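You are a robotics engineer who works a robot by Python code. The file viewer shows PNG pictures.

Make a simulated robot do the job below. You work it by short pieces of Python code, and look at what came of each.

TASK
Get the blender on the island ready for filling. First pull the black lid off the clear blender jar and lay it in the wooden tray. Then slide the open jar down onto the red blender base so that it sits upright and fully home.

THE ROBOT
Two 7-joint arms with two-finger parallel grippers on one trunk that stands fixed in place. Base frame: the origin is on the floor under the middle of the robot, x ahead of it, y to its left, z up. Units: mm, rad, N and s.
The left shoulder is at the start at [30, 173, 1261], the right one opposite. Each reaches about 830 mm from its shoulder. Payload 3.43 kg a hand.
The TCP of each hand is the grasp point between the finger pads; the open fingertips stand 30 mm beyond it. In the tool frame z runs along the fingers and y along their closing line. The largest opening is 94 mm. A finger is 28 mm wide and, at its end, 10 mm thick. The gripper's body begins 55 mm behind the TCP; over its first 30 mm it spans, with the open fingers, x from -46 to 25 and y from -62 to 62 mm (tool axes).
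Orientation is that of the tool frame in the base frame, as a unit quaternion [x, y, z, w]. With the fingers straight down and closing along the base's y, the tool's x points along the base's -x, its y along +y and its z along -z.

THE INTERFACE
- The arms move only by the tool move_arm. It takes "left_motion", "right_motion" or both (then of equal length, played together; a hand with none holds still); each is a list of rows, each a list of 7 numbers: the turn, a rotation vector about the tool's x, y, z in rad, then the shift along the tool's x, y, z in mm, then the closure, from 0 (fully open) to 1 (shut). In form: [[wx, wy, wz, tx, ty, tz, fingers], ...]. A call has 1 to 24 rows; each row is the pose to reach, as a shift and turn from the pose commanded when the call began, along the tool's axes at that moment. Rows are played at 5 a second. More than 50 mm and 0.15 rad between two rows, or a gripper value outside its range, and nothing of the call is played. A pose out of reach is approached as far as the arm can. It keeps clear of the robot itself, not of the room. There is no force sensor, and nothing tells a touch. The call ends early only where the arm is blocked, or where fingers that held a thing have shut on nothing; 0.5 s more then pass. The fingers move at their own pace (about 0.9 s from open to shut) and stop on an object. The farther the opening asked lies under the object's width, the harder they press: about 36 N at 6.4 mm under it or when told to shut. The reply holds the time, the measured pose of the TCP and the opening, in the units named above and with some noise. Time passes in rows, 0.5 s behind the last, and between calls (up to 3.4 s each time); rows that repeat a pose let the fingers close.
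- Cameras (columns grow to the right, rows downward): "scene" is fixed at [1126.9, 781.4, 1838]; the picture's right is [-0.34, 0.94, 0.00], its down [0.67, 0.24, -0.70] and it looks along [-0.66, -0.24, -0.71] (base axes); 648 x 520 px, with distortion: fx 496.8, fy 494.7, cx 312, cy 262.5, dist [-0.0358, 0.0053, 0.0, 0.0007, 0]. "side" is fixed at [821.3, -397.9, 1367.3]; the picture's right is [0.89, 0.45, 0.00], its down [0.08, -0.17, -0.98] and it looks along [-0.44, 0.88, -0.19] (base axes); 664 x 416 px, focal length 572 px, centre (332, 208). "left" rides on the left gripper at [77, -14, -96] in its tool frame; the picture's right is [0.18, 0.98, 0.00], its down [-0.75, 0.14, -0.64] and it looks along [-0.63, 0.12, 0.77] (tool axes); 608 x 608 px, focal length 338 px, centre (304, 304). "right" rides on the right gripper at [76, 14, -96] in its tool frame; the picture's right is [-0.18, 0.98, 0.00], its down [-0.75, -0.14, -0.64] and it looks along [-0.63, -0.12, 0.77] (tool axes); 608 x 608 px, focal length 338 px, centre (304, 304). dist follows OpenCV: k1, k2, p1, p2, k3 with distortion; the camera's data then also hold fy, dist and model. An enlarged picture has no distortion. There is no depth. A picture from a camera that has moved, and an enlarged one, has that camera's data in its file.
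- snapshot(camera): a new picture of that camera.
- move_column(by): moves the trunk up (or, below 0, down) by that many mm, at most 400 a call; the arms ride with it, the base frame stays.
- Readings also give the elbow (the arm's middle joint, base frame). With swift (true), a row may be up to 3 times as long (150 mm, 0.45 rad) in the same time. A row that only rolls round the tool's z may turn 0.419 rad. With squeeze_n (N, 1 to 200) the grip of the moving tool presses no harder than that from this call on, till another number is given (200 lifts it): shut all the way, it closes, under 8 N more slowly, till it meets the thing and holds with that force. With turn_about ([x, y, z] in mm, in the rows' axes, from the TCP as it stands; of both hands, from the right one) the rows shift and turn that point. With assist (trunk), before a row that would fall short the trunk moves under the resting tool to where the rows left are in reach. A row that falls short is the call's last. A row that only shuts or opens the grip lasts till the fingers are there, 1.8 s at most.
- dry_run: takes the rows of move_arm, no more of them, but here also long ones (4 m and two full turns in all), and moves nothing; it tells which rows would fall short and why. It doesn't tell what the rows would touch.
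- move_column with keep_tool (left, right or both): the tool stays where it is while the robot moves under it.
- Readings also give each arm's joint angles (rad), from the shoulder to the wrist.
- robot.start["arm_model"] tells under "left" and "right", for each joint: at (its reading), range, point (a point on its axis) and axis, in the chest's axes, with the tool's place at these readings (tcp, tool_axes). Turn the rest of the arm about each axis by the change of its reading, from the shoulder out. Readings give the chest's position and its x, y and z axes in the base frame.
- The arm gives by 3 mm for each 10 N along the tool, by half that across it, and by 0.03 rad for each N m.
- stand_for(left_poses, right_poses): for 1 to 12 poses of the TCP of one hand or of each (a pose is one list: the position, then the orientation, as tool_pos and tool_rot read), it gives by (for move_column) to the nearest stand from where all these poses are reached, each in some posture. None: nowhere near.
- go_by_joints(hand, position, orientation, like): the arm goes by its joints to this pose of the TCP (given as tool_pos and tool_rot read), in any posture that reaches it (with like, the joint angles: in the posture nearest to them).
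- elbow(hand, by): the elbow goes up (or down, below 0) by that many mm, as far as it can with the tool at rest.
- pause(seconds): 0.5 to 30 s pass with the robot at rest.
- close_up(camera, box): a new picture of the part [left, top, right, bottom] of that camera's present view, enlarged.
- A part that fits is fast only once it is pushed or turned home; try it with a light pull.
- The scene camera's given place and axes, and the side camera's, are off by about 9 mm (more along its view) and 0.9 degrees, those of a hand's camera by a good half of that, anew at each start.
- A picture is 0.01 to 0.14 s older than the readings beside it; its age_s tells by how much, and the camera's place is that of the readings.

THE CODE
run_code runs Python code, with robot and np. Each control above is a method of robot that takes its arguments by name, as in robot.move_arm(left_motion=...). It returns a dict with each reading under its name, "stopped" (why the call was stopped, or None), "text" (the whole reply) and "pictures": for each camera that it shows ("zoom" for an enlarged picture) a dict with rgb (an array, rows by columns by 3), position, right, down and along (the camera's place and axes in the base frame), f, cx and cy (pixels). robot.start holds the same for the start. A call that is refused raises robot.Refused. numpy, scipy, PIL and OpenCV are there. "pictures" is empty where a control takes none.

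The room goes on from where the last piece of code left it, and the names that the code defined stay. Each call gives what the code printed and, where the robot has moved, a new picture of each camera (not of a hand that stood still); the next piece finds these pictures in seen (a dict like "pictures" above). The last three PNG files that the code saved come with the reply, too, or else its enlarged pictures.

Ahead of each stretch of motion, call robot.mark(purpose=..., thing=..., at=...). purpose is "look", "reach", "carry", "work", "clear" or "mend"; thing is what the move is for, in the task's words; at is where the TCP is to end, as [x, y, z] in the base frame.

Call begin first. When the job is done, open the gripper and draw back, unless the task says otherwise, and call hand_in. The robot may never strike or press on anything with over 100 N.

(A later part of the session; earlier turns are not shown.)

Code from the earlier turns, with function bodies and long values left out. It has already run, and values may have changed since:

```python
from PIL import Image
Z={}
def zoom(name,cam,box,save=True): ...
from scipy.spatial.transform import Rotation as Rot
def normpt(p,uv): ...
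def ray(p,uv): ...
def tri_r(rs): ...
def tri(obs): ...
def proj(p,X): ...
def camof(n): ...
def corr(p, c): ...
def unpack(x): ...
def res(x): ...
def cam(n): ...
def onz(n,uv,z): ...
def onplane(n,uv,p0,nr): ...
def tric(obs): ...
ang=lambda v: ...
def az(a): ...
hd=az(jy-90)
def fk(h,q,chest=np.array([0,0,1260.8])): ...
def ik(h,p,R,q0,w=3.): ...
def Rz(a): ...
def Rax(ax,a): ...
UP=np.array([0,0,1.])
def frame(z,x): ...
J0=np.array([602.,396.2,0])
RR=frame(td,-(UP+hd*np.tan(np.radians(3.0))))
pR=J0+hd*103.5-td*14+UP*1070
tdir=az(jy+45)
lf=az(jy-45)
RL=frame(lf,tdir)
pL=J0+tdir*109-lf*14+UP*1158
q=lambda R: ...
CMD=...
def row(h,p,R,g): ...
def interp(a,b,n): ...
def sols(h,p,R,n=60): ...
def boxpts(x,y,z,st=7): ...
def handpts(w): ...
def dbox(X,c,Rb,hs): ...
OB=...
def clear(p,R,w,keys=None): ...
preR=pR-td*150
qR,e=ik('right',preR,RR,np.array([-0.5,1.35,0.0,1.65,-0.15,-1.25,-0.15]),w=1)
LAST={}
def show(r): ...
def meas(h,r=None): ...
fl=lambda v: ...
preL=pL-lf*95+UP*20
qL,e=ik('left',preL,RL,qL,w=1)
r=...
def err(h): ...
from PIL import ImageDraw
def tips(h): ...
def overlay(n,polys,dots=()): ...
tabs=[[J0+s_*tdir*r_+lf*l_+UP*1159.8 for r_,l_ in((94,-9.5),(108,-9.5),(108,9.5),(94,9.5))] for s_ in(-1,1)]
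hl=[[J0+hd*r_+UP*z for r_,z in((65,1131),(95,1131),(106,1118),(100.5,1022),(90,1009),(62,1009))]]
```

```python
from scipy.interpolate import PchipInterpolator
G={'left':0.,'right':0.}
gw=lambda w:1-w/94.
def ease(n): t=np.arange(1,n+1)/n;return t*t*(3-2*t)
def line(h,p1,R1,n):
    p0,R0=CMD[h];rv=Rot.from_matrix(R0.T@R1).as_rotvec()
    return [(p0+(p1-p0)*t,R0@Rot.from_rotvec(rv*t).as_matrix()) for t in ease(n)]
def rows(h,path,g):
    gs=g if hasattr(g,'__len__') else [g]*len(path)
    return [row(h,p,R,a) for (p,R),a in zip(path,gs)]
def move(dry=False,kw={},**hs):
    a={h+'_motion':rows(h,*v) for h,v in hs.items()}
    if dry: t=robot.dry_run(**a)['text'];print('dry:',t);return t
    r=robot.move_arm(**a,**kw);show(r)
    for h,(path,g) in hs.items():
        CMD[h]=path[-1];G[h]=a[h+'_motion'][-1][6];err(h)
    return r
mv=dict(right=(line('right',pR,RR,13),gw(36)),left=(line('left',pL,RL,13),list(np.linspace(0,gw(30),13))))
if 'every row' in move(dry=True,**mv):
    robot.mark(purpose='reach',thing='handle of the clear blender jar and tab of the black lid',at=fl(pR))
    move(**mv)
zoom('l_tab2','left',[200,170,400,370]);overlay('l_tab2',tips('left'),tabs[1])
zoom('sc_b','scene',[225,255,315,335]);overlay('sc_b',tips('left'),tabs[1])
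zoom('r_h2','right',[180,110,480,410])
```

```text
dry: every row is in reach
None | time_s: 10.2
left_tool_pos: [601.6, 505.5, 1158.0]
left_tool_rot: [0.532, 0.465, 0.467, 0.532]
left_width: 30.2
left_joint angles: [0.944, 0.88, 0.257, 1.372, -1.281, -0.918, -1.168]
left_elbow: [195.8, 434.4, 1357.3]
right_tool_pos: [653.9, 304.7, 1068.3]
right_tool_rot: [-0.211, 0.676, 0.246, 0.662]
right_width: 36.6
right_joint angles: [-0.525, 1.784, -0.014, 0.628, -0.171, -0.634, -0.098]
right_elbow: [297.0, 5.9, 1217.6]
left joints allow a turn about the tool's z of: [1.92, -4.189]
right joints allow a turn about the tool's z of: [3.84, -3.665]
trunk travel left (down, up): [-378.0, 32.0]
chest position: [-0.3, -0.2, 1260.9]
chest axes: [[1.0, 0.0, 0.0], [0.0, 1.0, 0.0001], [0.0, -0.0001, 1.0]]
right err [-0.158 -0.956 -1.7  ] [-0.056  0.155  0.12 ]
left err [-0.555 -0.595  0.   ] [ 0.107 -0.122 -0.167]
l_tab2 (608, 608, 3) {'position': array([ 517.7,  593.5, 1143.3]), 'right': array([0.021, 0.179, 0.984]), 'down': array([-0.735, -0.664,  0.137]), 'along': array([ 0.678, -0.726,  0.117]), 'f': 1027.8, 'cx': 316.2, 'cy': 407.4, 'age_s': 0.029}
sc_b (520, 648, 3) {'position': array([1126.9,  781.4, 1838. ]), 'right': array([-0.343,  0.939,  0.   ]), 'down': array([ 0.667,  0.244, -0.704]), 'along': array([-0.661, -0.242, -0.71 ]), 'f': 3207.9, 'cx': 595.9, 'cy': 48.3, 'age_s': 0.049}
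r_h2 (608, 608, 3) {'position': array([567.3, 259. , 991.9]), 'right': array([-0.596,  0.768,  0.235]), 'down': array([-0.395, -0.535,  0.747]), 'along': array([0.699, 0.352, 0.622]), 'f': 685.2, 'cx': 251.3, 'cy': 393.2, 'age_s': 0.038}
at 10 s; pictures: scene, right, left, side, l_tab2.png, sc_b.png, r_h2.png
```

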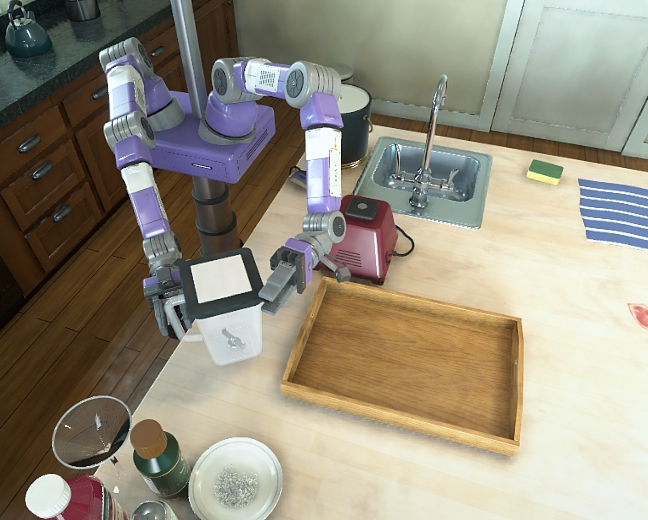

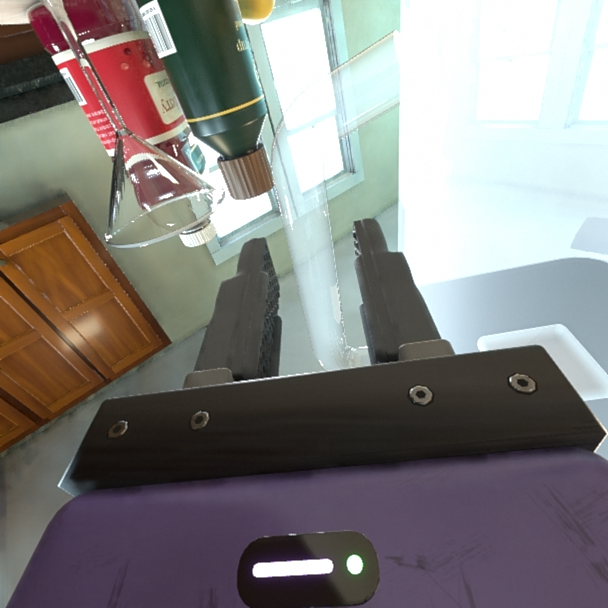

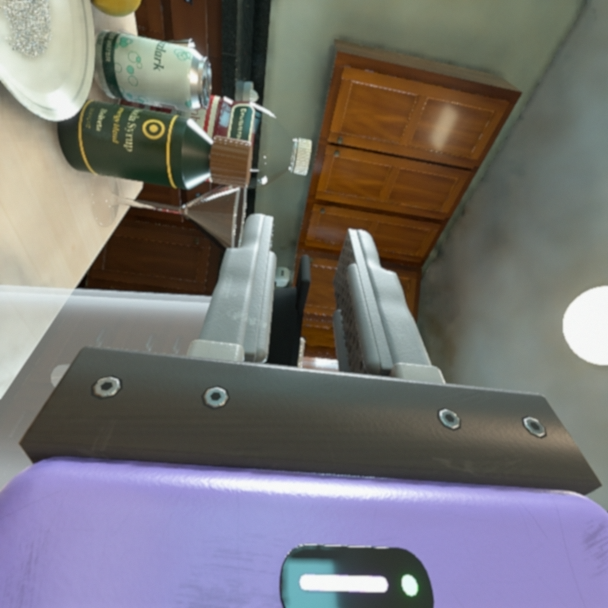

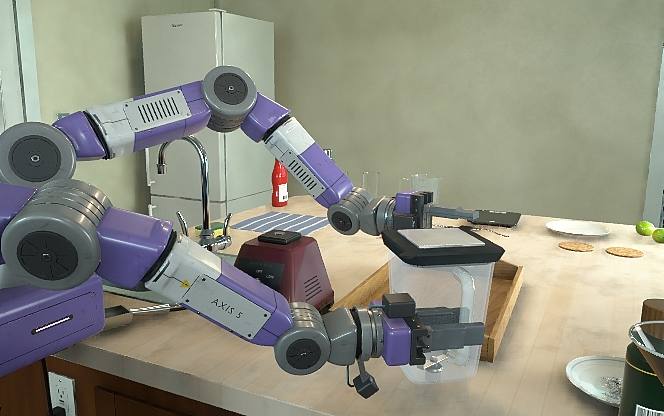

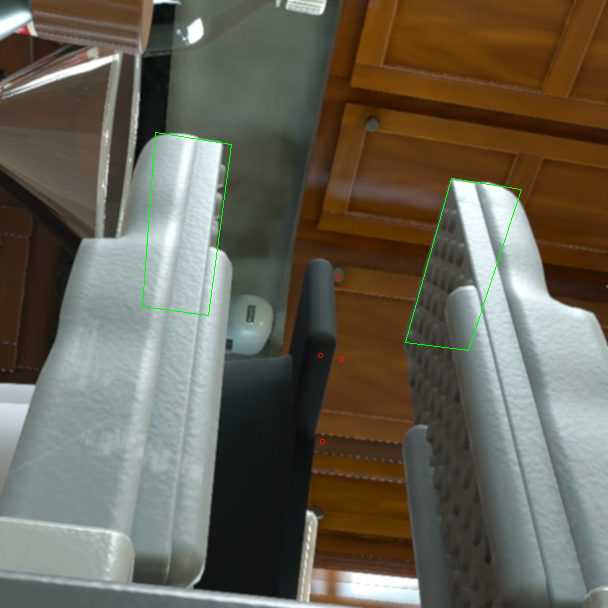

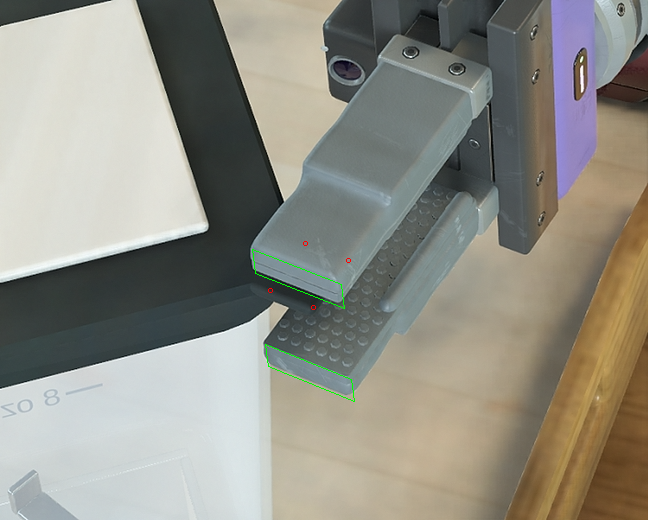

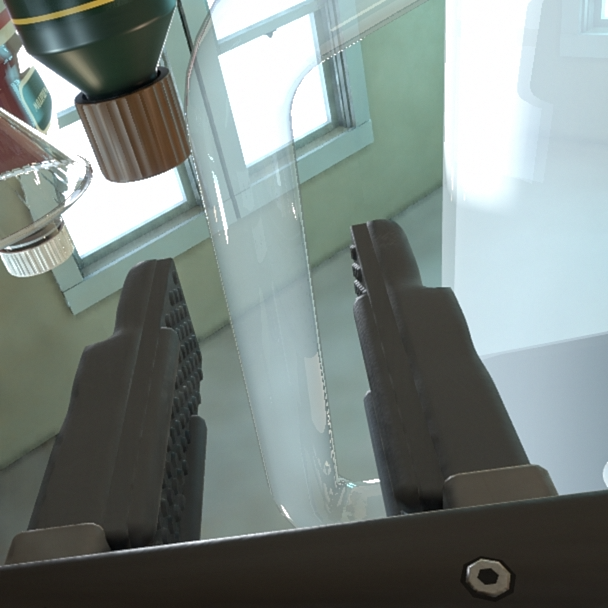

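```python
p,R=meas('left')
for a,b in (((349,132),(319,259)),((341,196),(320,336)),((325,355),(306,435))):
    X,e=tric([('l_tab',a),('l_tab2',b)]);print(X,e,R.T@(X-p),(X-J0)@tdir,(X-J0)@lf)
for n,uv in (('l_tab',(313,277)),('l_tab2',(290,356))):
    o,d=ray(cam(n),uv)
    for l_ in (0,5,9):
        X=o+d*((J0+lf*l_-o)@lf)/(d@lf);print(n,l_,(X-J0)@tdir,R.T@(X-p))
```

```text
[ 629.281  501.703 1157.501] [0.3, 0.3] [-0.12  -0.551 27.939] 108.13759917987328 13.465904292859573
[ 611.29   503.829 1157.613] [0.5, 0.5] [-0.381 -0.405  9.825] 107.92894144574264 -4.64962974880029
[ 607.839  488.15  1158.13 ] [0.2, 0.2] [-16.377   0.149   8.47 ] 91.93573963002723 -6.05250280135288
l_tab 0 97.55399771755572 [-10.746  -1.972  14.502]
l_tab 5 95.4671535660046 [-12.819  -2.135  19.508]
l_tab 9 93.7976782447637 [-14.477  -2.265  23.512]
l_tab2 0 100.37382941391016 [-7.93 -3.63 14.49]
l_tab2 5 96.63402020344809 [-11.654  -3.081  19.502]
l_tab2 9 93.64217283507845 [-14.633  -2.643  23.512]
at 10 s; pictures: none, as the robot has not moved
```

```python
pLg=pL+lf*3+tdir*0.5-UP*0.3
move(right=([(pR,RR)]*6,1.0),left=([(pLg,RL)]*6,1.0))
zoom('l_tab3','left',[200,170,400,370])
zoom('sc_c','scene',[150,235,320,375])
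zoom('si_c','side',[355,195,535,410])
```

```text
None | time_s: 11.5
left_tool_pos: [605.7, 506.5, 1158.8]
left_tool_rot: [0.532, 0.465, 0.468, 0.531]
left_width: 6.9
left_joint angles: [0.939, 0.887, 0.257, 1.358, -1.279, -0.911, -1.164]
left_elbow: [197.9, 433.5, 1354.1]
right_tool_pos: [654.0, 305.9, 1069.7]
right_tool_rot: [-0.208, 0.677, 0.253, 0.659]
right_width: 17.4
right_joint angles: [-0.524, 1.784, -0.009, 0.625, -0.18, -0.63, -0.08]
right_elbow: [296.6, 3.4, 1216.3]
left joints allow a turn about the tool's z of: [1.92, -4.189]
right joints allow a turn about the tool's z of: [3.84, -3.665]
trunk travel left (down, up): [-378.0, 32.0]
chest position: [-0.6, -0.0, 1260.9]
chest axes: [[1.0, 0.0, 0.0003], [0.0, 1.0, -0.0001], [-0.0003, 0.0001, 1.0]]
right err [-0.058  0.244 -0.3  ] [0.613 0.716 0.48 ]
left err [0.505 0.295 1.1  ] [ 0.221 -0.129 -0.053]
l_tab3 (608, 608, 3) {'position': array([ 520.6,  593.7, 1143.6]), 'right': array([0.021, 0.178, 0.984]), 'down': array([-0.734, -0.665,  0.137]), 'along': array([ 0.679, -0.725,  0.117]), 'f': 1027.8, 'cx': 316.2, 'cy': 407.4, 'age_s': 0.03}
sc_c (520, 648, 3) {'position': array([1126.9,  781.4, 1838. ]), 'right': array([-0.343,  0.939,  0.   ]), 'down': array([ 0.667,  0.244, -0.704]), 'along': array([-0.661, -0.242, -0.71 ]), 'f': 1826.4, 'cx': 608.8, 'cy': 101.8, 'age_s': 0.083}
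si_c (416, 664, 3) {'position': array([ 821.3, -397.9, 1367.3]), 'right': array([0.894, 0.448, 0.   ]), 'down': array([ 0.085, -0.169, -0.982]), 'along': array([-0.44 ,  0.878, -0.189]), 'f': 1105.7, 'cx': 113.4, 'cy': 25.2, 'age_s': 0.101}
at 12 s; pictures: scene, right, left, side, l_tab3.png, sc_c.png, si_c.png
```

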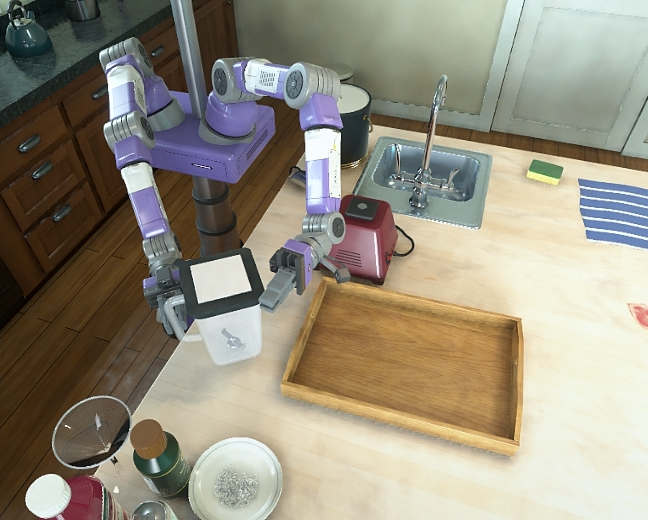

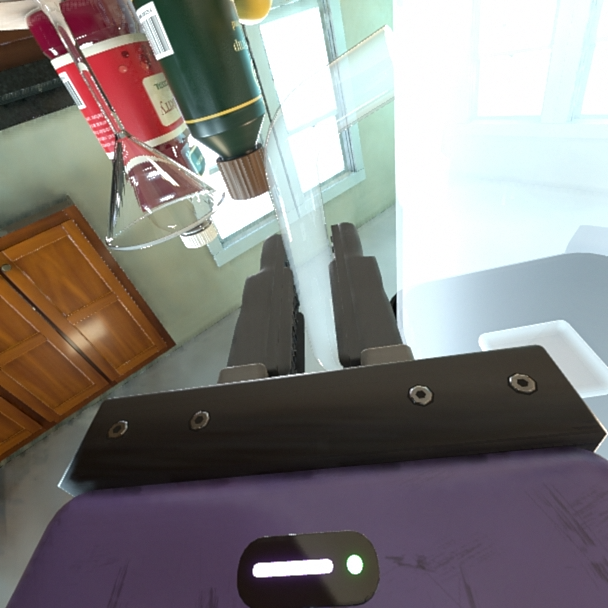

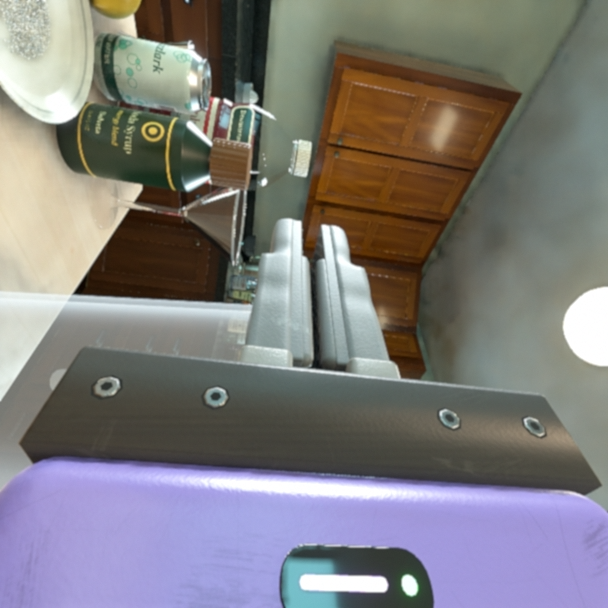

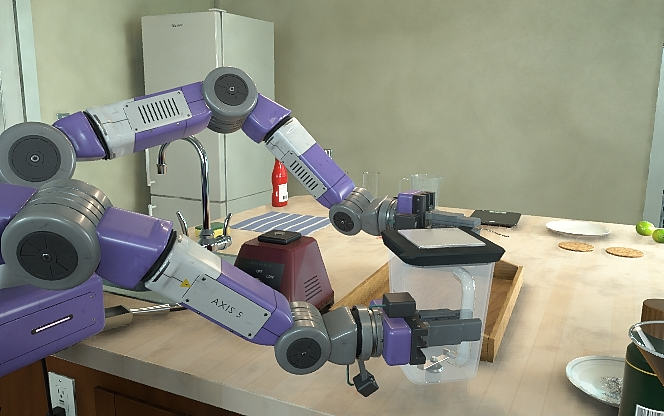

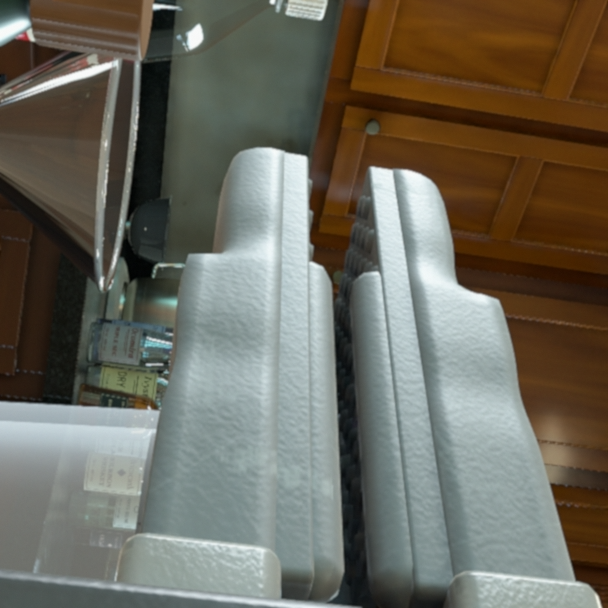

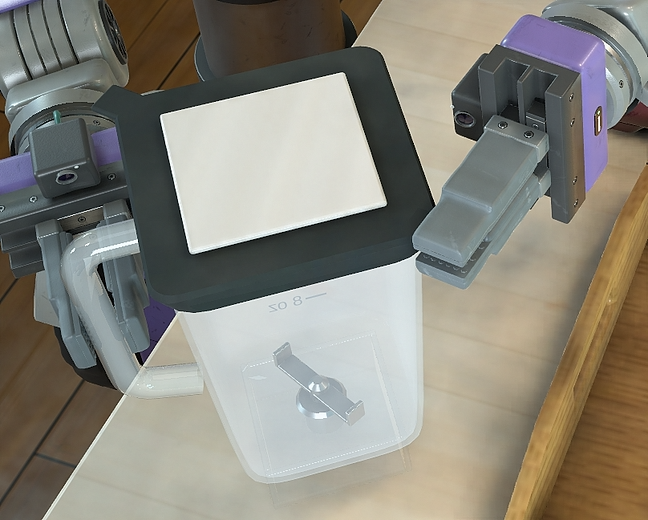

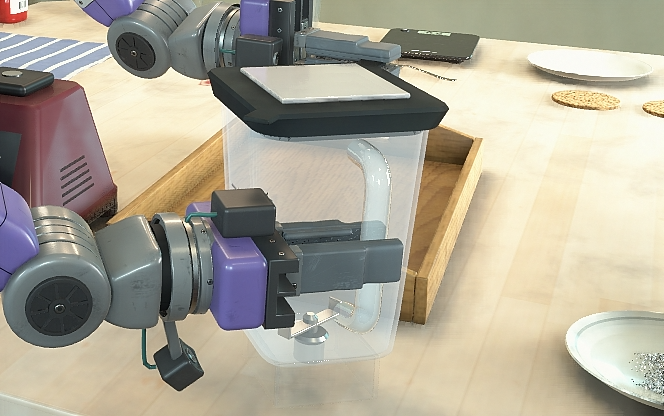

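```python
for i in range(3):
    r=robot.snapshot(camera='left');print({k:v for k,v in r.items() if k in('time_s','left_width','left_tool_pos','left_tool_rot','right_width','right_tool_pos')})
zoom('sc_d','scene',[248,272,298,317])
zoom('si_d','side',[435,205,495,243])
zoom('l_d','left',[265,205,365,305])
```

```text
{}
{}
{}
sc_d (520, 648, 3) {'position': array([1126.9,  781.4, 1838. ]), 'right': array([-0.343,  0.939,  0.   ]), 'down': array([ 0.667,  0.244, -0.704]), 'along': array([-0.661, -0.242, -0.71 ]), 'f': 5702.9, 'cx': 772.1, 'cy': -109.7, 'age_s': 0.083}
si_d (416, 664, 3) {'position': array([ 821.3, -397.9, 1367.3]), 'right': array([0.894, 0.448, 0.   ]), 'down': array([ 0.085, -0.169, -0.982]), 'along': array([-0.44 ,  0.878, -0.189]), 'f': 6256.2, 'cx': -1124.0, 'cy': 32.8, 'age_s': 0.101}
l_d (608, 608, 3) {'position': array([ 520.6,  593.7, 1143.6]), 'right': array([0.021, 0.178, 0.984]), 'down': array([-0.734, -0.665,  0.137]), 'along': array([ 0.679, -0.725,  0.117]), 'f': 2055.6, 'cx': 237.1, 'cy': 601.9, 'age_s': 0.03}
at 12 s; pictures: sc_d.png, si_d.png, l_d.png
```

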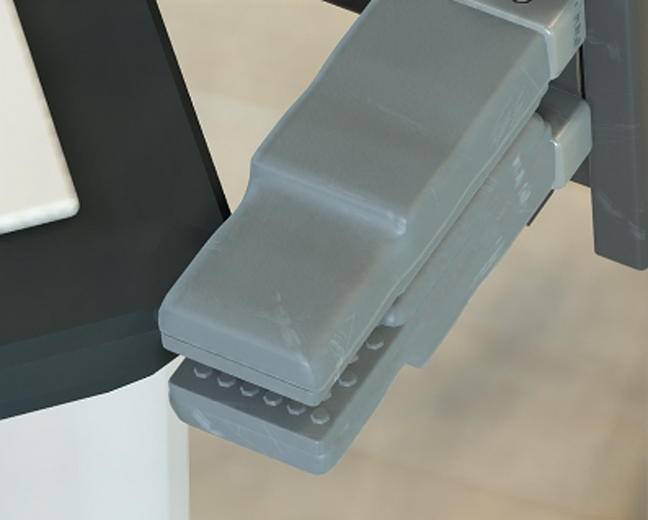

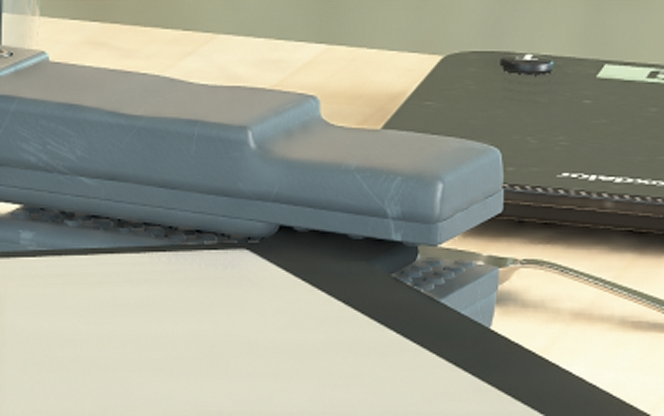

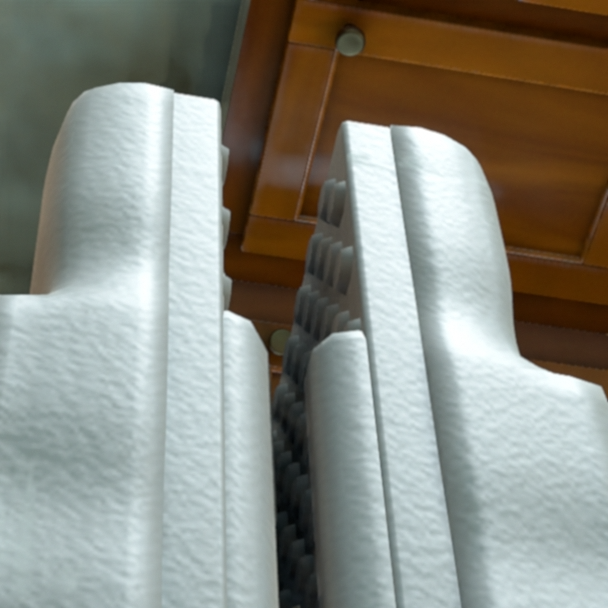

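```python
p,R=meas('left')
T=lambda X:R.T@(X-p)
for nm,uv in (('tip up',(346,122)),('rail up',(358,332)),('rail up top',(312,365)),('tip lo',(220,100)),('rail lo',(226,311)),('rail lo top',(270,360)),('pad lo',(222,400)),('pad up',(372,400))):
    print(nm,[T(onplane('l_d',uv,p+R[:,0]*x,R[:,0])) for x in (13.5,11.5)])
for nm,uv in (('tip',(437,246)),('rail end',(284,226)),('rail bottom',(255,236)),('tab far edge',(418,250)),('tab junction',(393,272))):
    print(nm,[T(onplane('si_d',uv,p+R[:,0]*x,R[:,0])) for x in (-13.5,-11.5)],T(onz('si_d',uv,1159.8)))
print([T(X) for X in tabs[1]])
im=np.clip((Z['si_d']['rgb']/255.)**0.6*255,0,255).astype(np.uint8)
Image.fromarray(im[150:330,180:520]).resize((1020,540),Image.BICUBIC).save('si_d2.png')
overlay('si_d',tips('left')+[tabs[1]])
```

```text
tip up [array([13.5  ,  3.144, 28.009]), array([11.5  ,  3.79 , 32.154])]
rail up [array([13.5  ,  2.434,  1.681]), array([11.5  ,  3.056,  4.963])]
rail up top [array([13.5  , -0.419, -2.468]), array([11.5  ,  0.11 ,  0.679])]
tip lo [array([13.5  , -5.431, 28.326]), array([11.5  , -5.067, 32.482])]
rail lo [array([13.5  , -5.229,  1.879]), array([11.5  , -4.858,  5.168])]
rail lo top [array([13.5  , -2.793, -2.569]), array([11.5  , -2.342,  0.575])]
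pad lo [array([13.5  , -5.516, -7.154]), array([11.5  , -5.154, -4.161])]
pad up [array([13.5  ,  2.821, -5.118]), array([11.5  ,  3.456, -2.058])]
tip [array([-13.5  ,   3.188,  28.514]), array([-11.5  ,   2.703,  27.806])] [-4.378  0.974 25.286]
rail end [array([-13.5  ,   3.01 ,   5.312]), array([-11.5  ,   2.524,   4.55 ])] [-5.299  1.018  2.188]
rail bottom [array([-13.5  ,   0.909,   0.947]), array([-11.5  ,   0.419,   0.175])] [-14.098   1.056   1.178]
tab far edge [array([-13.5  ,   2.209,  25.721]), array([-11.5  ,   1.722,  25.007])] [-8.514  0.994 23.941]
tab junction [array([-13.5  ,  -1.563,  22.17 ]), array([-11.5  ,  -2.059,  21.447])] [-24.042   1.054  25.978]
[array([-15.853,   1.064,   1.053]), array([-1.853,  1.006,  1.04 ]), array([-1.835,  0.973, 20.04 ]), array([-15.835,   1.03 ,  20.053])]
at 12 s; pictures: si_d2.png, si_d.png
```

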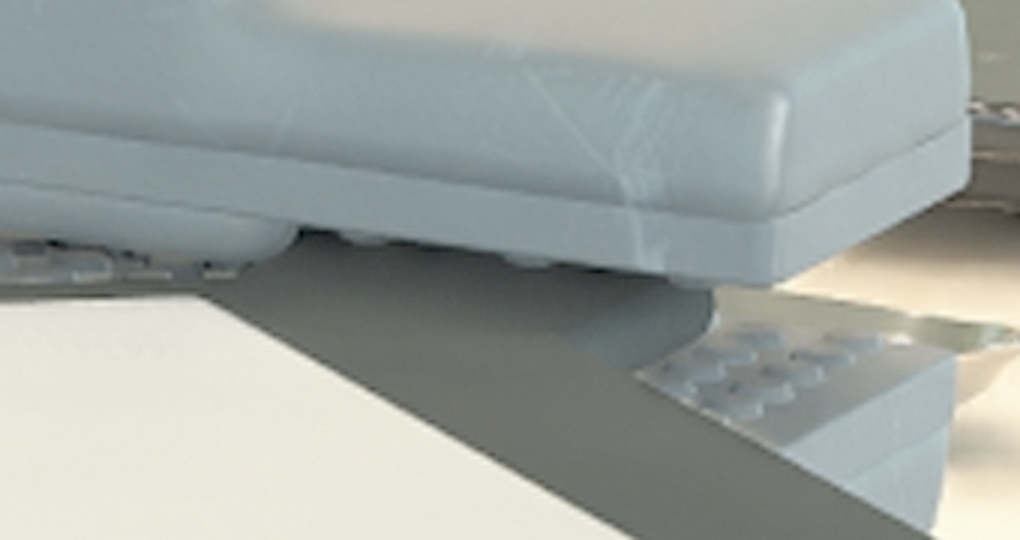

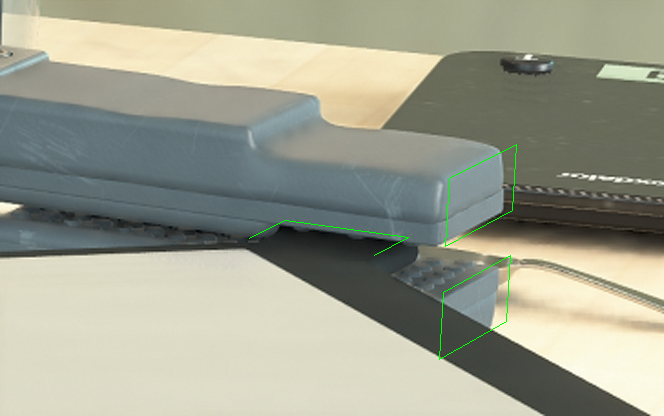

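```python
tgt=pLg+UP*16
robot.mark(purpose='work',thing='pull the black lid off the jar',at=fl(tgt))
move(left=(line('left',tgt,RL,7),1.0))
zoom('sc_e','scene',[150,225,320,375])
zoom('si_e','side',[355,195,535,410])
zoom('si_e2','side',[372,195,516,285])
```

```text
None | time_s: 13.0
left_tool_pos: [606.1, 504.6, 1166.4]
left_tool_rot: [0.536, 0.467, 0.464, 0.528]
left_width: 6.8
left_joint angles: [0.953, 0.86, 0.284, 1.379, -1.299, -0.881, -1.155]
left_elbow: [195.3, 435.8, 1360.5]
right_tool_pos: [654.7, 306.3, 1072.6]
right_tool_rot: [-0.195, 0.672, 0.255, 0.668]
right_width: 17.4
right_joint angles: [-0.527, 1.794, -0.002, 0.609, -0.162, -0.649, -0.086]
right_elbow: [294.8, 7.9, 1212.9]
left joints allow a turn about the tool's z of: [1.92, -4.189]
trunk travel left (down, up): [-378.0, 32.0]
chest position: [0.4, 0.5, 1260.1]
chest axes: [[1.0, 0.0, -0.0005], [0.0, 1.0, -0.0003], [0.0005, 0.0003, 1.0]]
left err [ 0.905 -1.605 -7.3  ] [ 0.327  0.611 -0.228]
sc_e (520, 648, 3) {'position': array([1126.9,  781.4, 1838. ]), 'right': array([-0.343,  0.939,  0.   ]), 'down': array([ 0.667,  0.244, -0.704]), 'along': array([-0.661, -0.242, -0.71 ]), 'f': 1704.1, 'cx': 589.8, 'cy': 129.7, 'age_s': 0.05}
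si_e (416, 664, 3) {'position': array([ 821.3, -397.9, 1367.3]), 'right': array([0.894, 0.448, 0.   ]), 'down': array([ 0.085, -0.169, -0.982]), 'along': array([-0.44 ,  0.878, -0.189]), 'f': 1105.7, 'cx': 113.4, 'cy': 25.2, 'age_s': 0.069}
si_e2 (416, 664, 3) {'position': array([ 821.3, -397.9, 1367.3]), 'right': array([0.894, 0.448, 0.   ]), 'down': array([ 0.085, -0.169, -0.982]), 'along': array([-0.44 ,  0.878, -0.189]), 'f': 2635.1, 'cx': -184.4, 'cy': 60.4, 'age_s': 0.069}
at 13 s; pictures: scene, right, left, side, sc_e.png, si_e.png, si_e2.png
```

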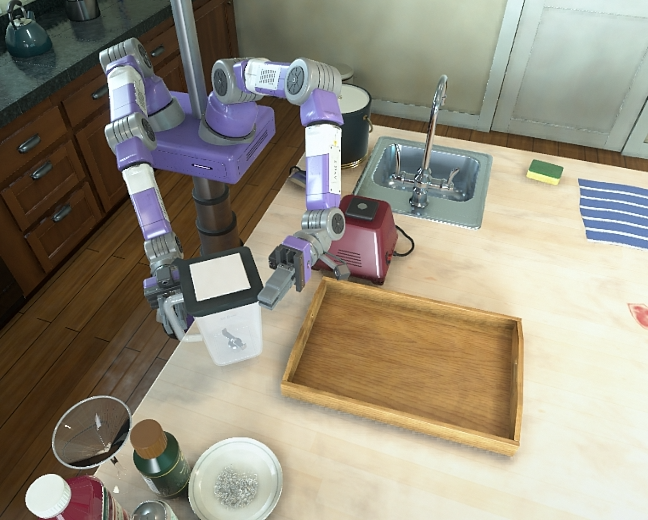

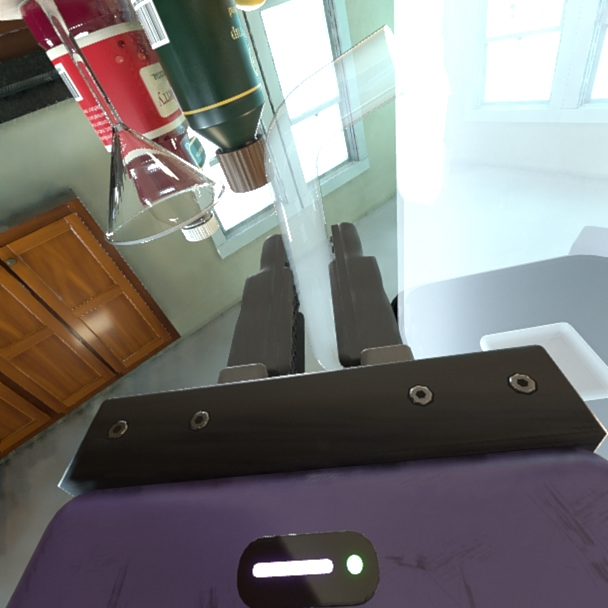

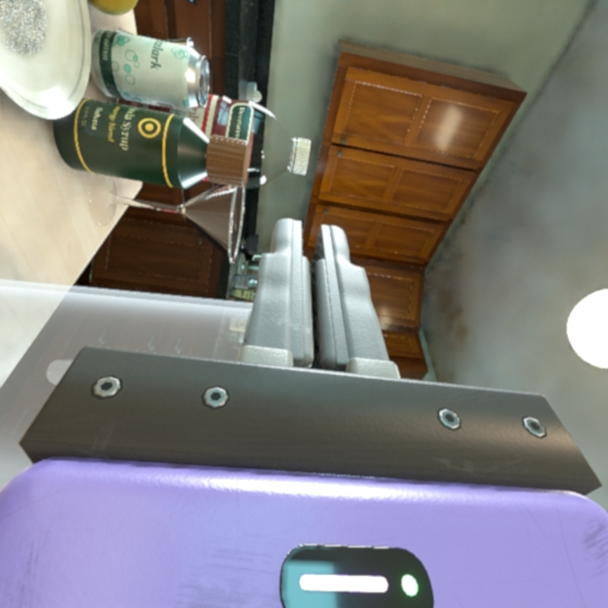

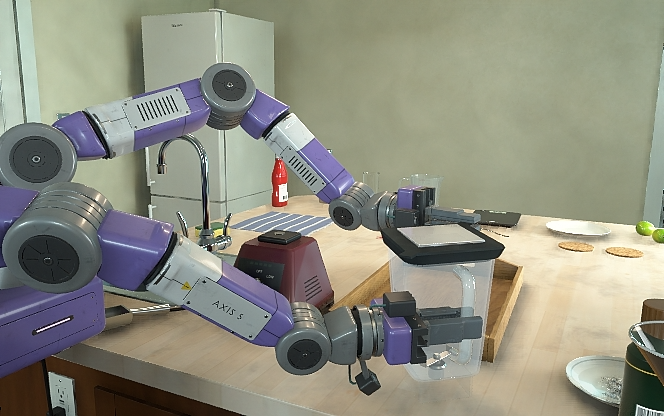

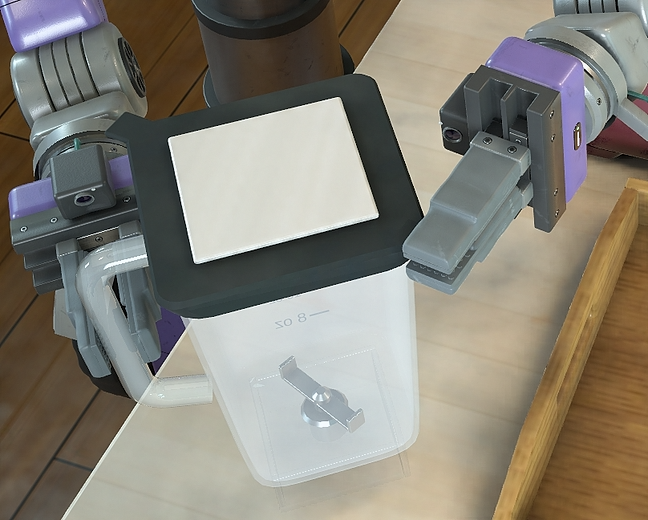

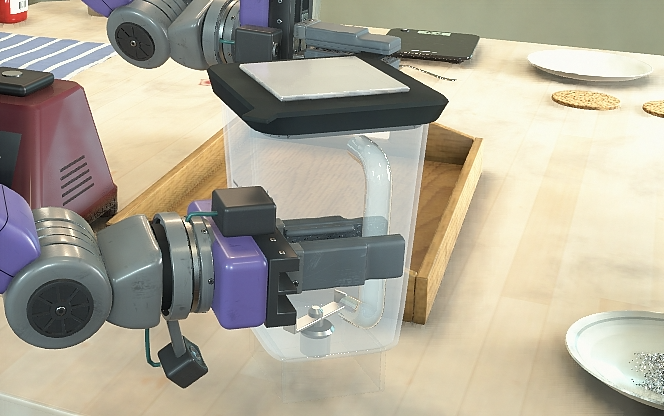

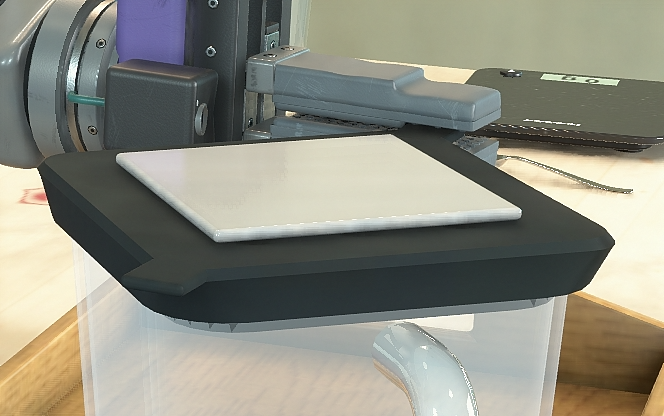

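```python
out=az(95)
tgt=pLg+UP*21+out*4
robot.mark(purpose='work',thing='pull the black lid off the jar',at=fl(tgt))
move(left=(line('left',tgt,RL,5),1.0),right=(line('right',pR-UP*3-out*2,RR,5),1.0))
zoom('sc_f','scene',[150,225,320,375])
zoom('si_f','side',[355,195,535,410])
zoom('si_f2','side',[372,195,516,285])
```

```text
None | time_s: 14.2
left_tool_pos: [605.0, 510.6, 1177.4]
left_tool_rot: [0.533, 0.463, 0.469, 0.53]
left_width: 4.2
left_joint angles: [0.955, 0.848, 0.283, 1.36, -1.312, -0.885, -1.124]
left_elbow: [190.5, 435.6, 1366.6]
right_tool_pos: [654.4, 303.9, 1069.6]
right_tool_rot: [-0.199, 0.675, 0.251, 0.665]
right_width: 17.4
right_joint angles: [-0.524, 1.791, -0.005, 0.62, -0.162, -0.644, -0.094]
right_elbow: [296.8, 5.5, 1215.6]
left joints allow a turn about the tool's z of: [1.92, -4.189]
right joints allow a turn about the tool's z of: [3.84, -3.665]
trunk travel left (down, up): [-378.0, 32.0]
chest position: [-1.4, 1.0, 1261.0]
chest axes: [[1.0, 0.0, 0.0001], [0.0, 1.0, -0.0001], [-0.0001, 0.0001, 1.0]]
left err [ 0.154  0.41  -1.3  ] [ 0.504 -0.205 -0.114]
right err [0.168 0.236 2.6  ] [ 1.343  0.305 -0.489]
sc_f (520, 648, 3) {'position': array([1126.9,  781.4, 1838. ]), 'right': array([-0.343,  0.939,  0.   ]), 'down': array([ 0.667,  0.244, -0.704]), 'along': array([-0.661, -0.242, -0.71 ]), 'f': 1704.1, 'cx': 589.8, 'cy': 129.7, 'age_s': 0.051}
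si_f (416, 664, 3) {'position': array([ 821.3, -397.9, 1367.3]), 'right': array([0.894, 0.448, 0.   ]), 'down': array([ 0.085, -0.169, -0.982]), 'along': array([-0.44 ,  0.878, -0.189]), 'f': 1105.7, 'cx': 113.4, 'cy': 25.2, 'age_s': 0.069}
si_f2 (416, 664, 3) {'position': array([ 821.3, -397.9, 1367.3]), 'right': array([0.894, 0.448, 0.   ]), 'down': array([ 0.085, -0.169, -0.982]), 'along': array([-0.44 ,  0.878, -0.189]), 'f': 2635.1, 'cx': -184.4, 'cy': 60.4, 'age_s': 0.069}
at 14 s; pictures: scene, right, left, side, sc_f.png, si_f.png, si_f2.png
```

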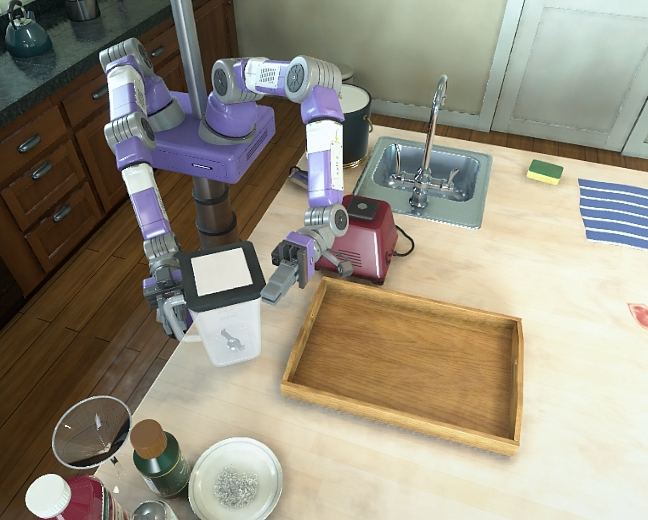

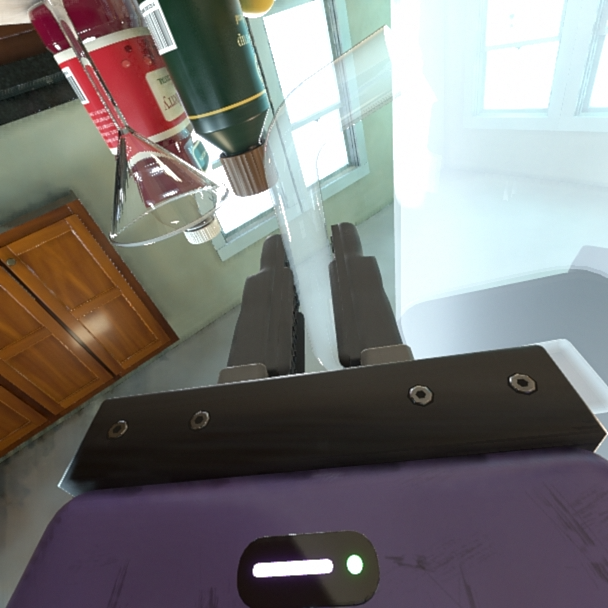

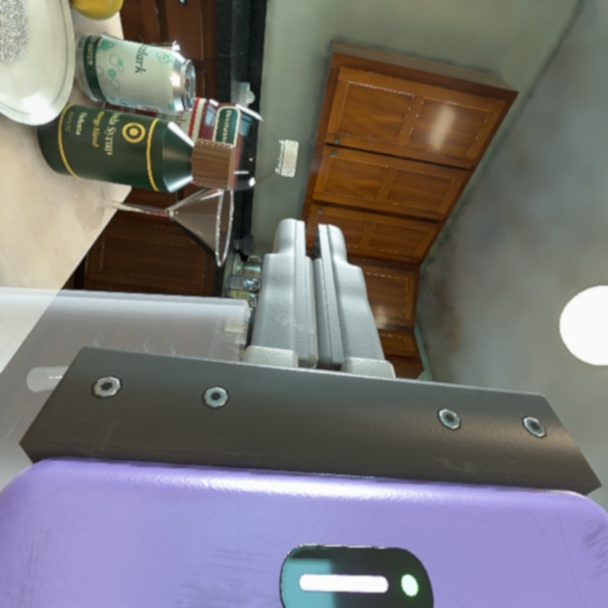

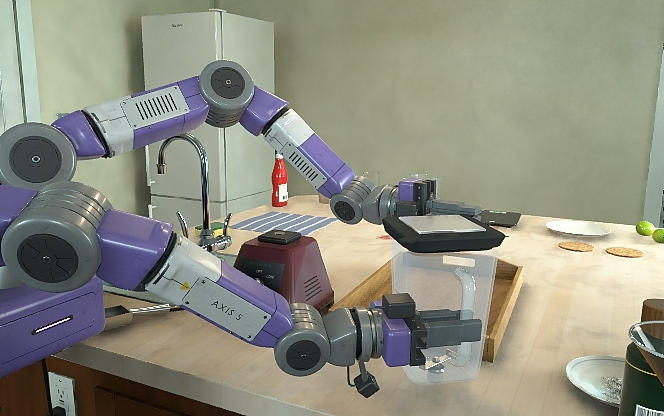

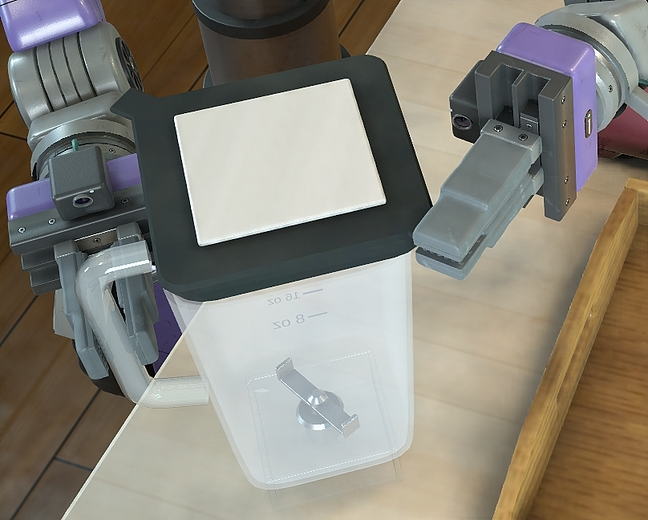

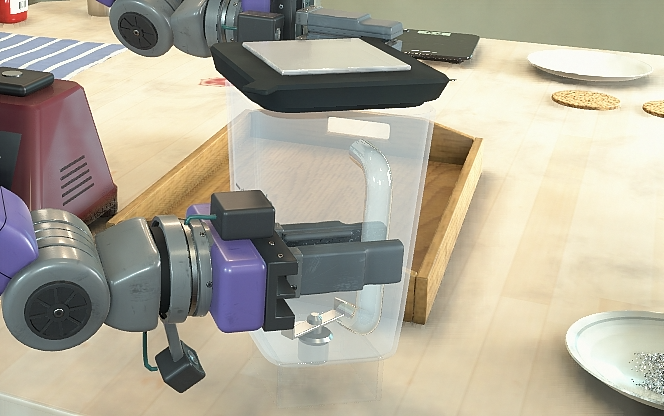

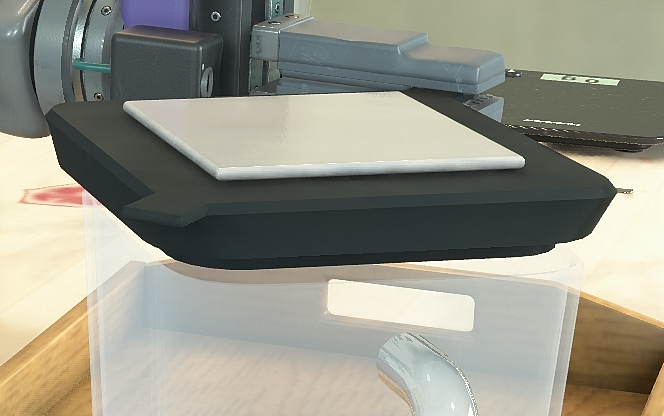

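```python
W=[tric([('sc_f',a),('si_f2',b)]) for a,b in (((174,115),(219,168)),((350,78),(123,101)),((386,201),(401,91)),((198,244),(524,157)))]
p,R=meas('left')
for X,e in W: print(X,e,T(X))
Wc=np.mean([w[0] for w in W],0);print(Wc,T(Wc))
d=W[2][0]-W[0][0];d/=np.linalg.norm(d);print('tab tip',T(Wc+108*d-UP*6.8),ang(d))
zoom('sc_g','scene',[248,268,298,313])
zoom('si_g','side',[435,195,495,233])
zoom('l_g','left',[265,205,365,305])
```

```text
[ 591.462  332.125 1184.5  ] [0.1, 0.1] [-178.64     8.716    9.936]
[ 533.151  410.376 1183.818] [0.0, 0.0] [-108.695    7.556  -58.109]
[ 611.576  467.889 1184.543] [0.1, 0.1] [-41.417   7.494  12.122]
[ 669.031  389.479 1184.451] [0.3, 0.3] [-111.64     7.885   79.338]
[ 601.305  399.967 1184.328] [-110.098    7.913   10.821]
tab tip [-2.178  0.152 12.526] 81.57290327865239
sc_g (520, 648, 3) {'position': array([1126.9,  781.4, 1838. ]), 'right': array([-0.343,  0.939,  0.   ]), 'down': array([ 0.667,  0.244, -0.704]), 'along': array([-0.661, -0.242, -0.71 ]), 'f': 5702.9, 'cx': 772.1, 'cy': -63.7, 'age_s': 0.051}
si_g (416, 664, 3) {'position': array([ 821.3, -397.9, 1367.3]), 'right': array([0.894, 0.448, 0.   ]), 'down': array([ 0.085, -0.169, -0.982]), 'along': array([-0.44 ,  0.878, -0.189]), 'f': 6256.2, 'cx': -1124.0, 'cy': 142.3, 'age_s': 0.069}
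l_g (608, 608, 3) {'position': array([ 520. ,  600.4, 1162.7]), 'right': array([0.021, 0.176, 0.984]), 'down': array([-0.735, -0.664,  0.135]), 'along': array([ 0.677, -0.726,  0.116]), 'f': 2055.6, 'cx': 237.1, 'cy': 601.9, 'age_s': 0.031}
at 14 s; pictures: sc_g.png, si_g.png, l_g.png
```

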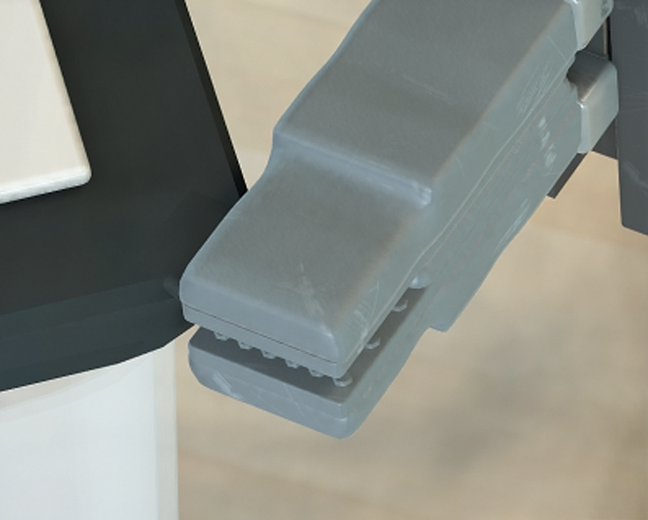

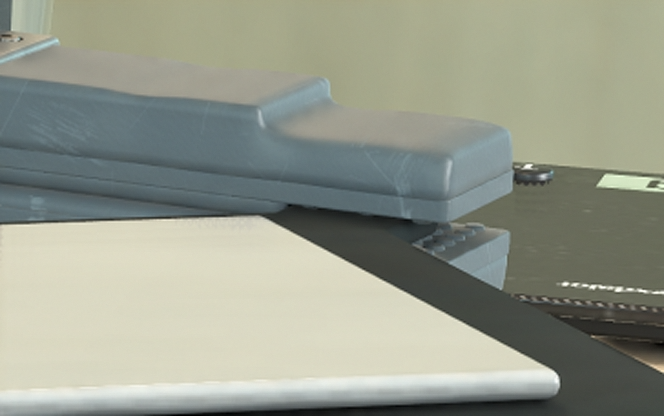

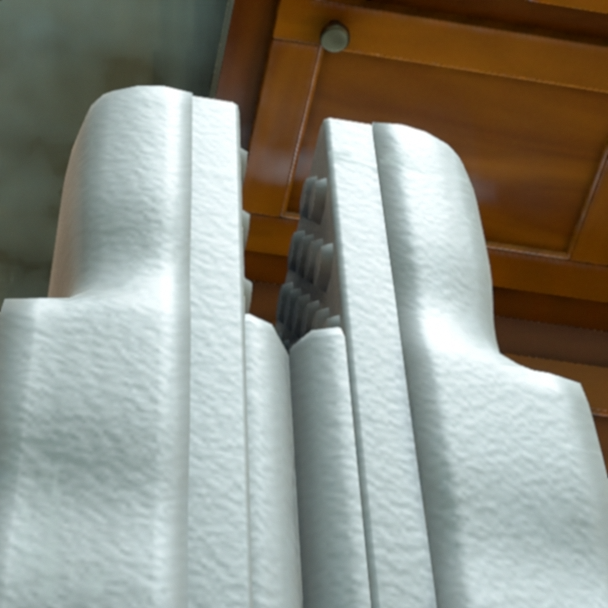

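```python
TC=np.array([504.,752.8,0]);RT=Rz(2.6);ZF=930.
OB['floor']=(TC+UP*(ZF-5),RT,np.array([153,228,5]))
OB['rimW']=(TC-RT[:,0]*148.5+UP*943,RT,np.array([5,228,22]))
OB['rimE']=(TC+RT[:,0]*148.5+UP*943,RT,np.array([5,228,22]))
OB['rimS']=(TC-RT[:,1]*223.5+UP*950,RT,np.array([150,5,29]))
OB['rimS2']=(TC-RT[:,1]*223.5+UP*956,RT,np.array([90,5,35]))
def rsq(hw,rc,n=5):
    L=[]
    for k,(sx,sy) in enumerate(((1,1),(-1,1),(-1,-1),(1,-1))):
        for a in np.linspace(k*np.pi/2,(k+1)*np.pi/2,n): L.append([sx*(hw-rc)+rc*np.cos(a),sy*(hw-rc)+rc*np.sin(a)])
    return np.array(L)
lidl=np.concatenate([np.c_[rsq(hw,rc),np.full(20,z)] for hw,rc,z in((59,17,-28.7),(65,18,-23.3),(70.5,15,-8))]+[np.array([[76.4,76.4,-7],[-76.4,-76.4,-7],[-83,-69,-7],[-69,-83,-7]])])
p,R=meas('left')
lidw=lidl@Rz(81.6-45).T+Wc
lidt=(lidw-p)@CMD['left'][1]
def handpts(w):
    L=[]
    for s_ in(-1,1):
        L+= [boxpts((-14,14),(s_*w/2,s_*(w/2+10)),(0,30)),boxpts((-14,14),(s_*w/2,s_*(w/2+15)),(-80,3))]
    L+=[boxpts((-25,25),(-60,60),(-85,-55)),boxpts((-46,-25),(-20,20),(-90,-55)),boxpts((-35,35),(-55,55),(-115,-85)),boxpts((55,100),(-35,35),(-125,-80)),boxpts((-38,38),(-38,38),(-170,-115),12)]
    return np.concatenate(L)
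def armclear(h,qq,keys):
    pts=fk(h,qq)[2];X=np.array([pts[5]+(pts[4]-pts[5])*t for t in np.linspace(0,1,12)]+[pts[3]]);rad=np.array([54]+[48]*11+[62])
    return {k:int((dbox(X,*OB[k])-rad).min()) for k in keys}
def laypose(psi,th,ph,c):
    R=Rax(az(psi+90),th)@Rax(az(psi),ph)@frame(az(psi),az(psi+90))
    X=lidt@R.T;p=np.array([c[0],c[1],0])-np.r_[X[:20].mean(0)[:2],0];p[2]=ZF-X[:,2].min();return p,R
ks=['floor','rimW','rimE','rimS','rimS2','basetop','basemid','baselow','jar']
for psi,th,ph,c in((88,12,12,(522,780)),(88,13,13,(522,780)),(88,11,11,(522,780)),(80,12,12,(524,770)),(92,12,12,(520,790))):
    p2,R2=laypose(psi,th,ph,c);qq,e=ik('left',p2,R2,np.array([0.9,1.22,0,1.0,0.7,-0.9,-2.3]),w=1)
    X=lidt@R2.T+p2
    print(psi,th,ph,p2,qq,round(e,1),'\n  hand',clear(p2,R2,4,ks),'\n  open70',clear(p2,R2,70,['floor','rimW']),'\n  arm',armclear('left',qq,ks),'\n  lid',{k:int(dbox(X,*OB[k]).min()) for k in ('rimE','rimW')},X[:20,2].mean()-ZF)
```

```text
88 12 12 [418.77  782.441 992.941] [ 0.89   1.329  0.031  0.752  0.853 -0.916 -2.545] 0.0 
  hand {'floor': 11, 'rimW': 6, 'rimE': 188, 'rimS': 74, 'rimS2': 74, 'basetop': 39, 'basemid': 9, 'baselow': 40, 'jar': 201} 
  open70 {'floor': 10, 'rimW': 6} 
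  arm {'floor': 51, 'rimW': 28, 'rimE': 199, 'rimS': 22, 'rimS2': 15, 'basetop': 15, 'basemid': 52, 'baselow': 67, 'jar': 147} 
  lid {'rimE': 14, 'rimW': 67} 17.5004741124078
88 13 13 [419.598 783.61  996.126] [ 0.891  1.314  0.036  0.759  0.871 -0.901 -2.582] 0.0 
  hand {'floor': 16, 'rimW': 8, 'rimE': 188, 'rimS': 76, 'rimS2': 75, 'basetop': 41, 'basemid': 10, 'baselow': 47, 'jar': 202} 
  open70 {'floor': 13, 'rimW': 8} 
  arm {'floor': 58, 'rimW': 35, 'rimE': 200, 'rimS': 29, 'rimS2': 20, 'basetop': 19, 'basemid': 56, 'baselow': 72, 'jar': 148} 
  lid {'rimE': 14, 'rimW': 69} 18.923449764893803
88 11 11 [417.974 781.331 989.707] [ 0.89   1.345  0.027  0.742  0.836 -0.93  -2.51 ] 0.0 
  hand {'floor': 7, 'rimW': 4, 'rimE': 189, 'rimS': 73, 'rimS2': 73, 'basetop': 37, 'basemid': 8, 'baselow': 33, 'jar': 201} 
  open70 {'floor': 7, 'rimW': 4} 
  arm {'floor': 44, 'rimW': 22, 'rimE': 198, 'rimS': 16, 'rimS2': 9, 'basetop': 11, 'basemid': 47, 'baselow': 63, 'jar': 146} 
  lid {'rimE': 14, 'rimW': 65} 16.069702603475662
80 12 12 [422.114 786.785 992.941] [ 0.907  1.272 -0.03   0.866  0.68  -0.83  -2.379] 0.0 
  hand {'floor': 11, 'rimW': 0, 'rimE': 193, 'rimS': 78, 'rimS2': 78, 'basetop': 52, 'basemid': 20, 'baselow': 41, 'jar': 215} 
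  open70 {'floor': 10, 'rimW': 0} 
  arm {'floor': 51, 'rimW': 19, 'rimE': 222, 'rimS': 28, 'rimS2': 28, 'basetop': 6, 'basemid': 34, 'baselow': 49, 'jar': 168} 
  lid {'rimE': 13, 'rimW': 72} 17.5004741124078
92 12 12 [416.851 785.234 992.941] [ 0.891  1.391  0.084  0.616  0.924 -0.943 -2.66 ] 0.0 
  hand {'floor': 11, 'rimW': 11, 'rimE': 186, 'rimS': 79, 'rimS2': 78, 'basetop': 41, 'basemid': 15, 'baselow': 40, 'jar': 199} 
  open70 {'floor': 10, 'rimW': 11} 
  arm {'floor': 51, 'rimW': 35, 'rimE': 187, 'rimS': 24, 'rimS2': 16, 'basetop': 13, 'basemid': 56, 'baselow': 77, 'jar': 142} 
  lid {'rimE': 15, 'rimW': 65} 17.5004741124078
at 14 s; pictures: none, as the robot has not moved
```

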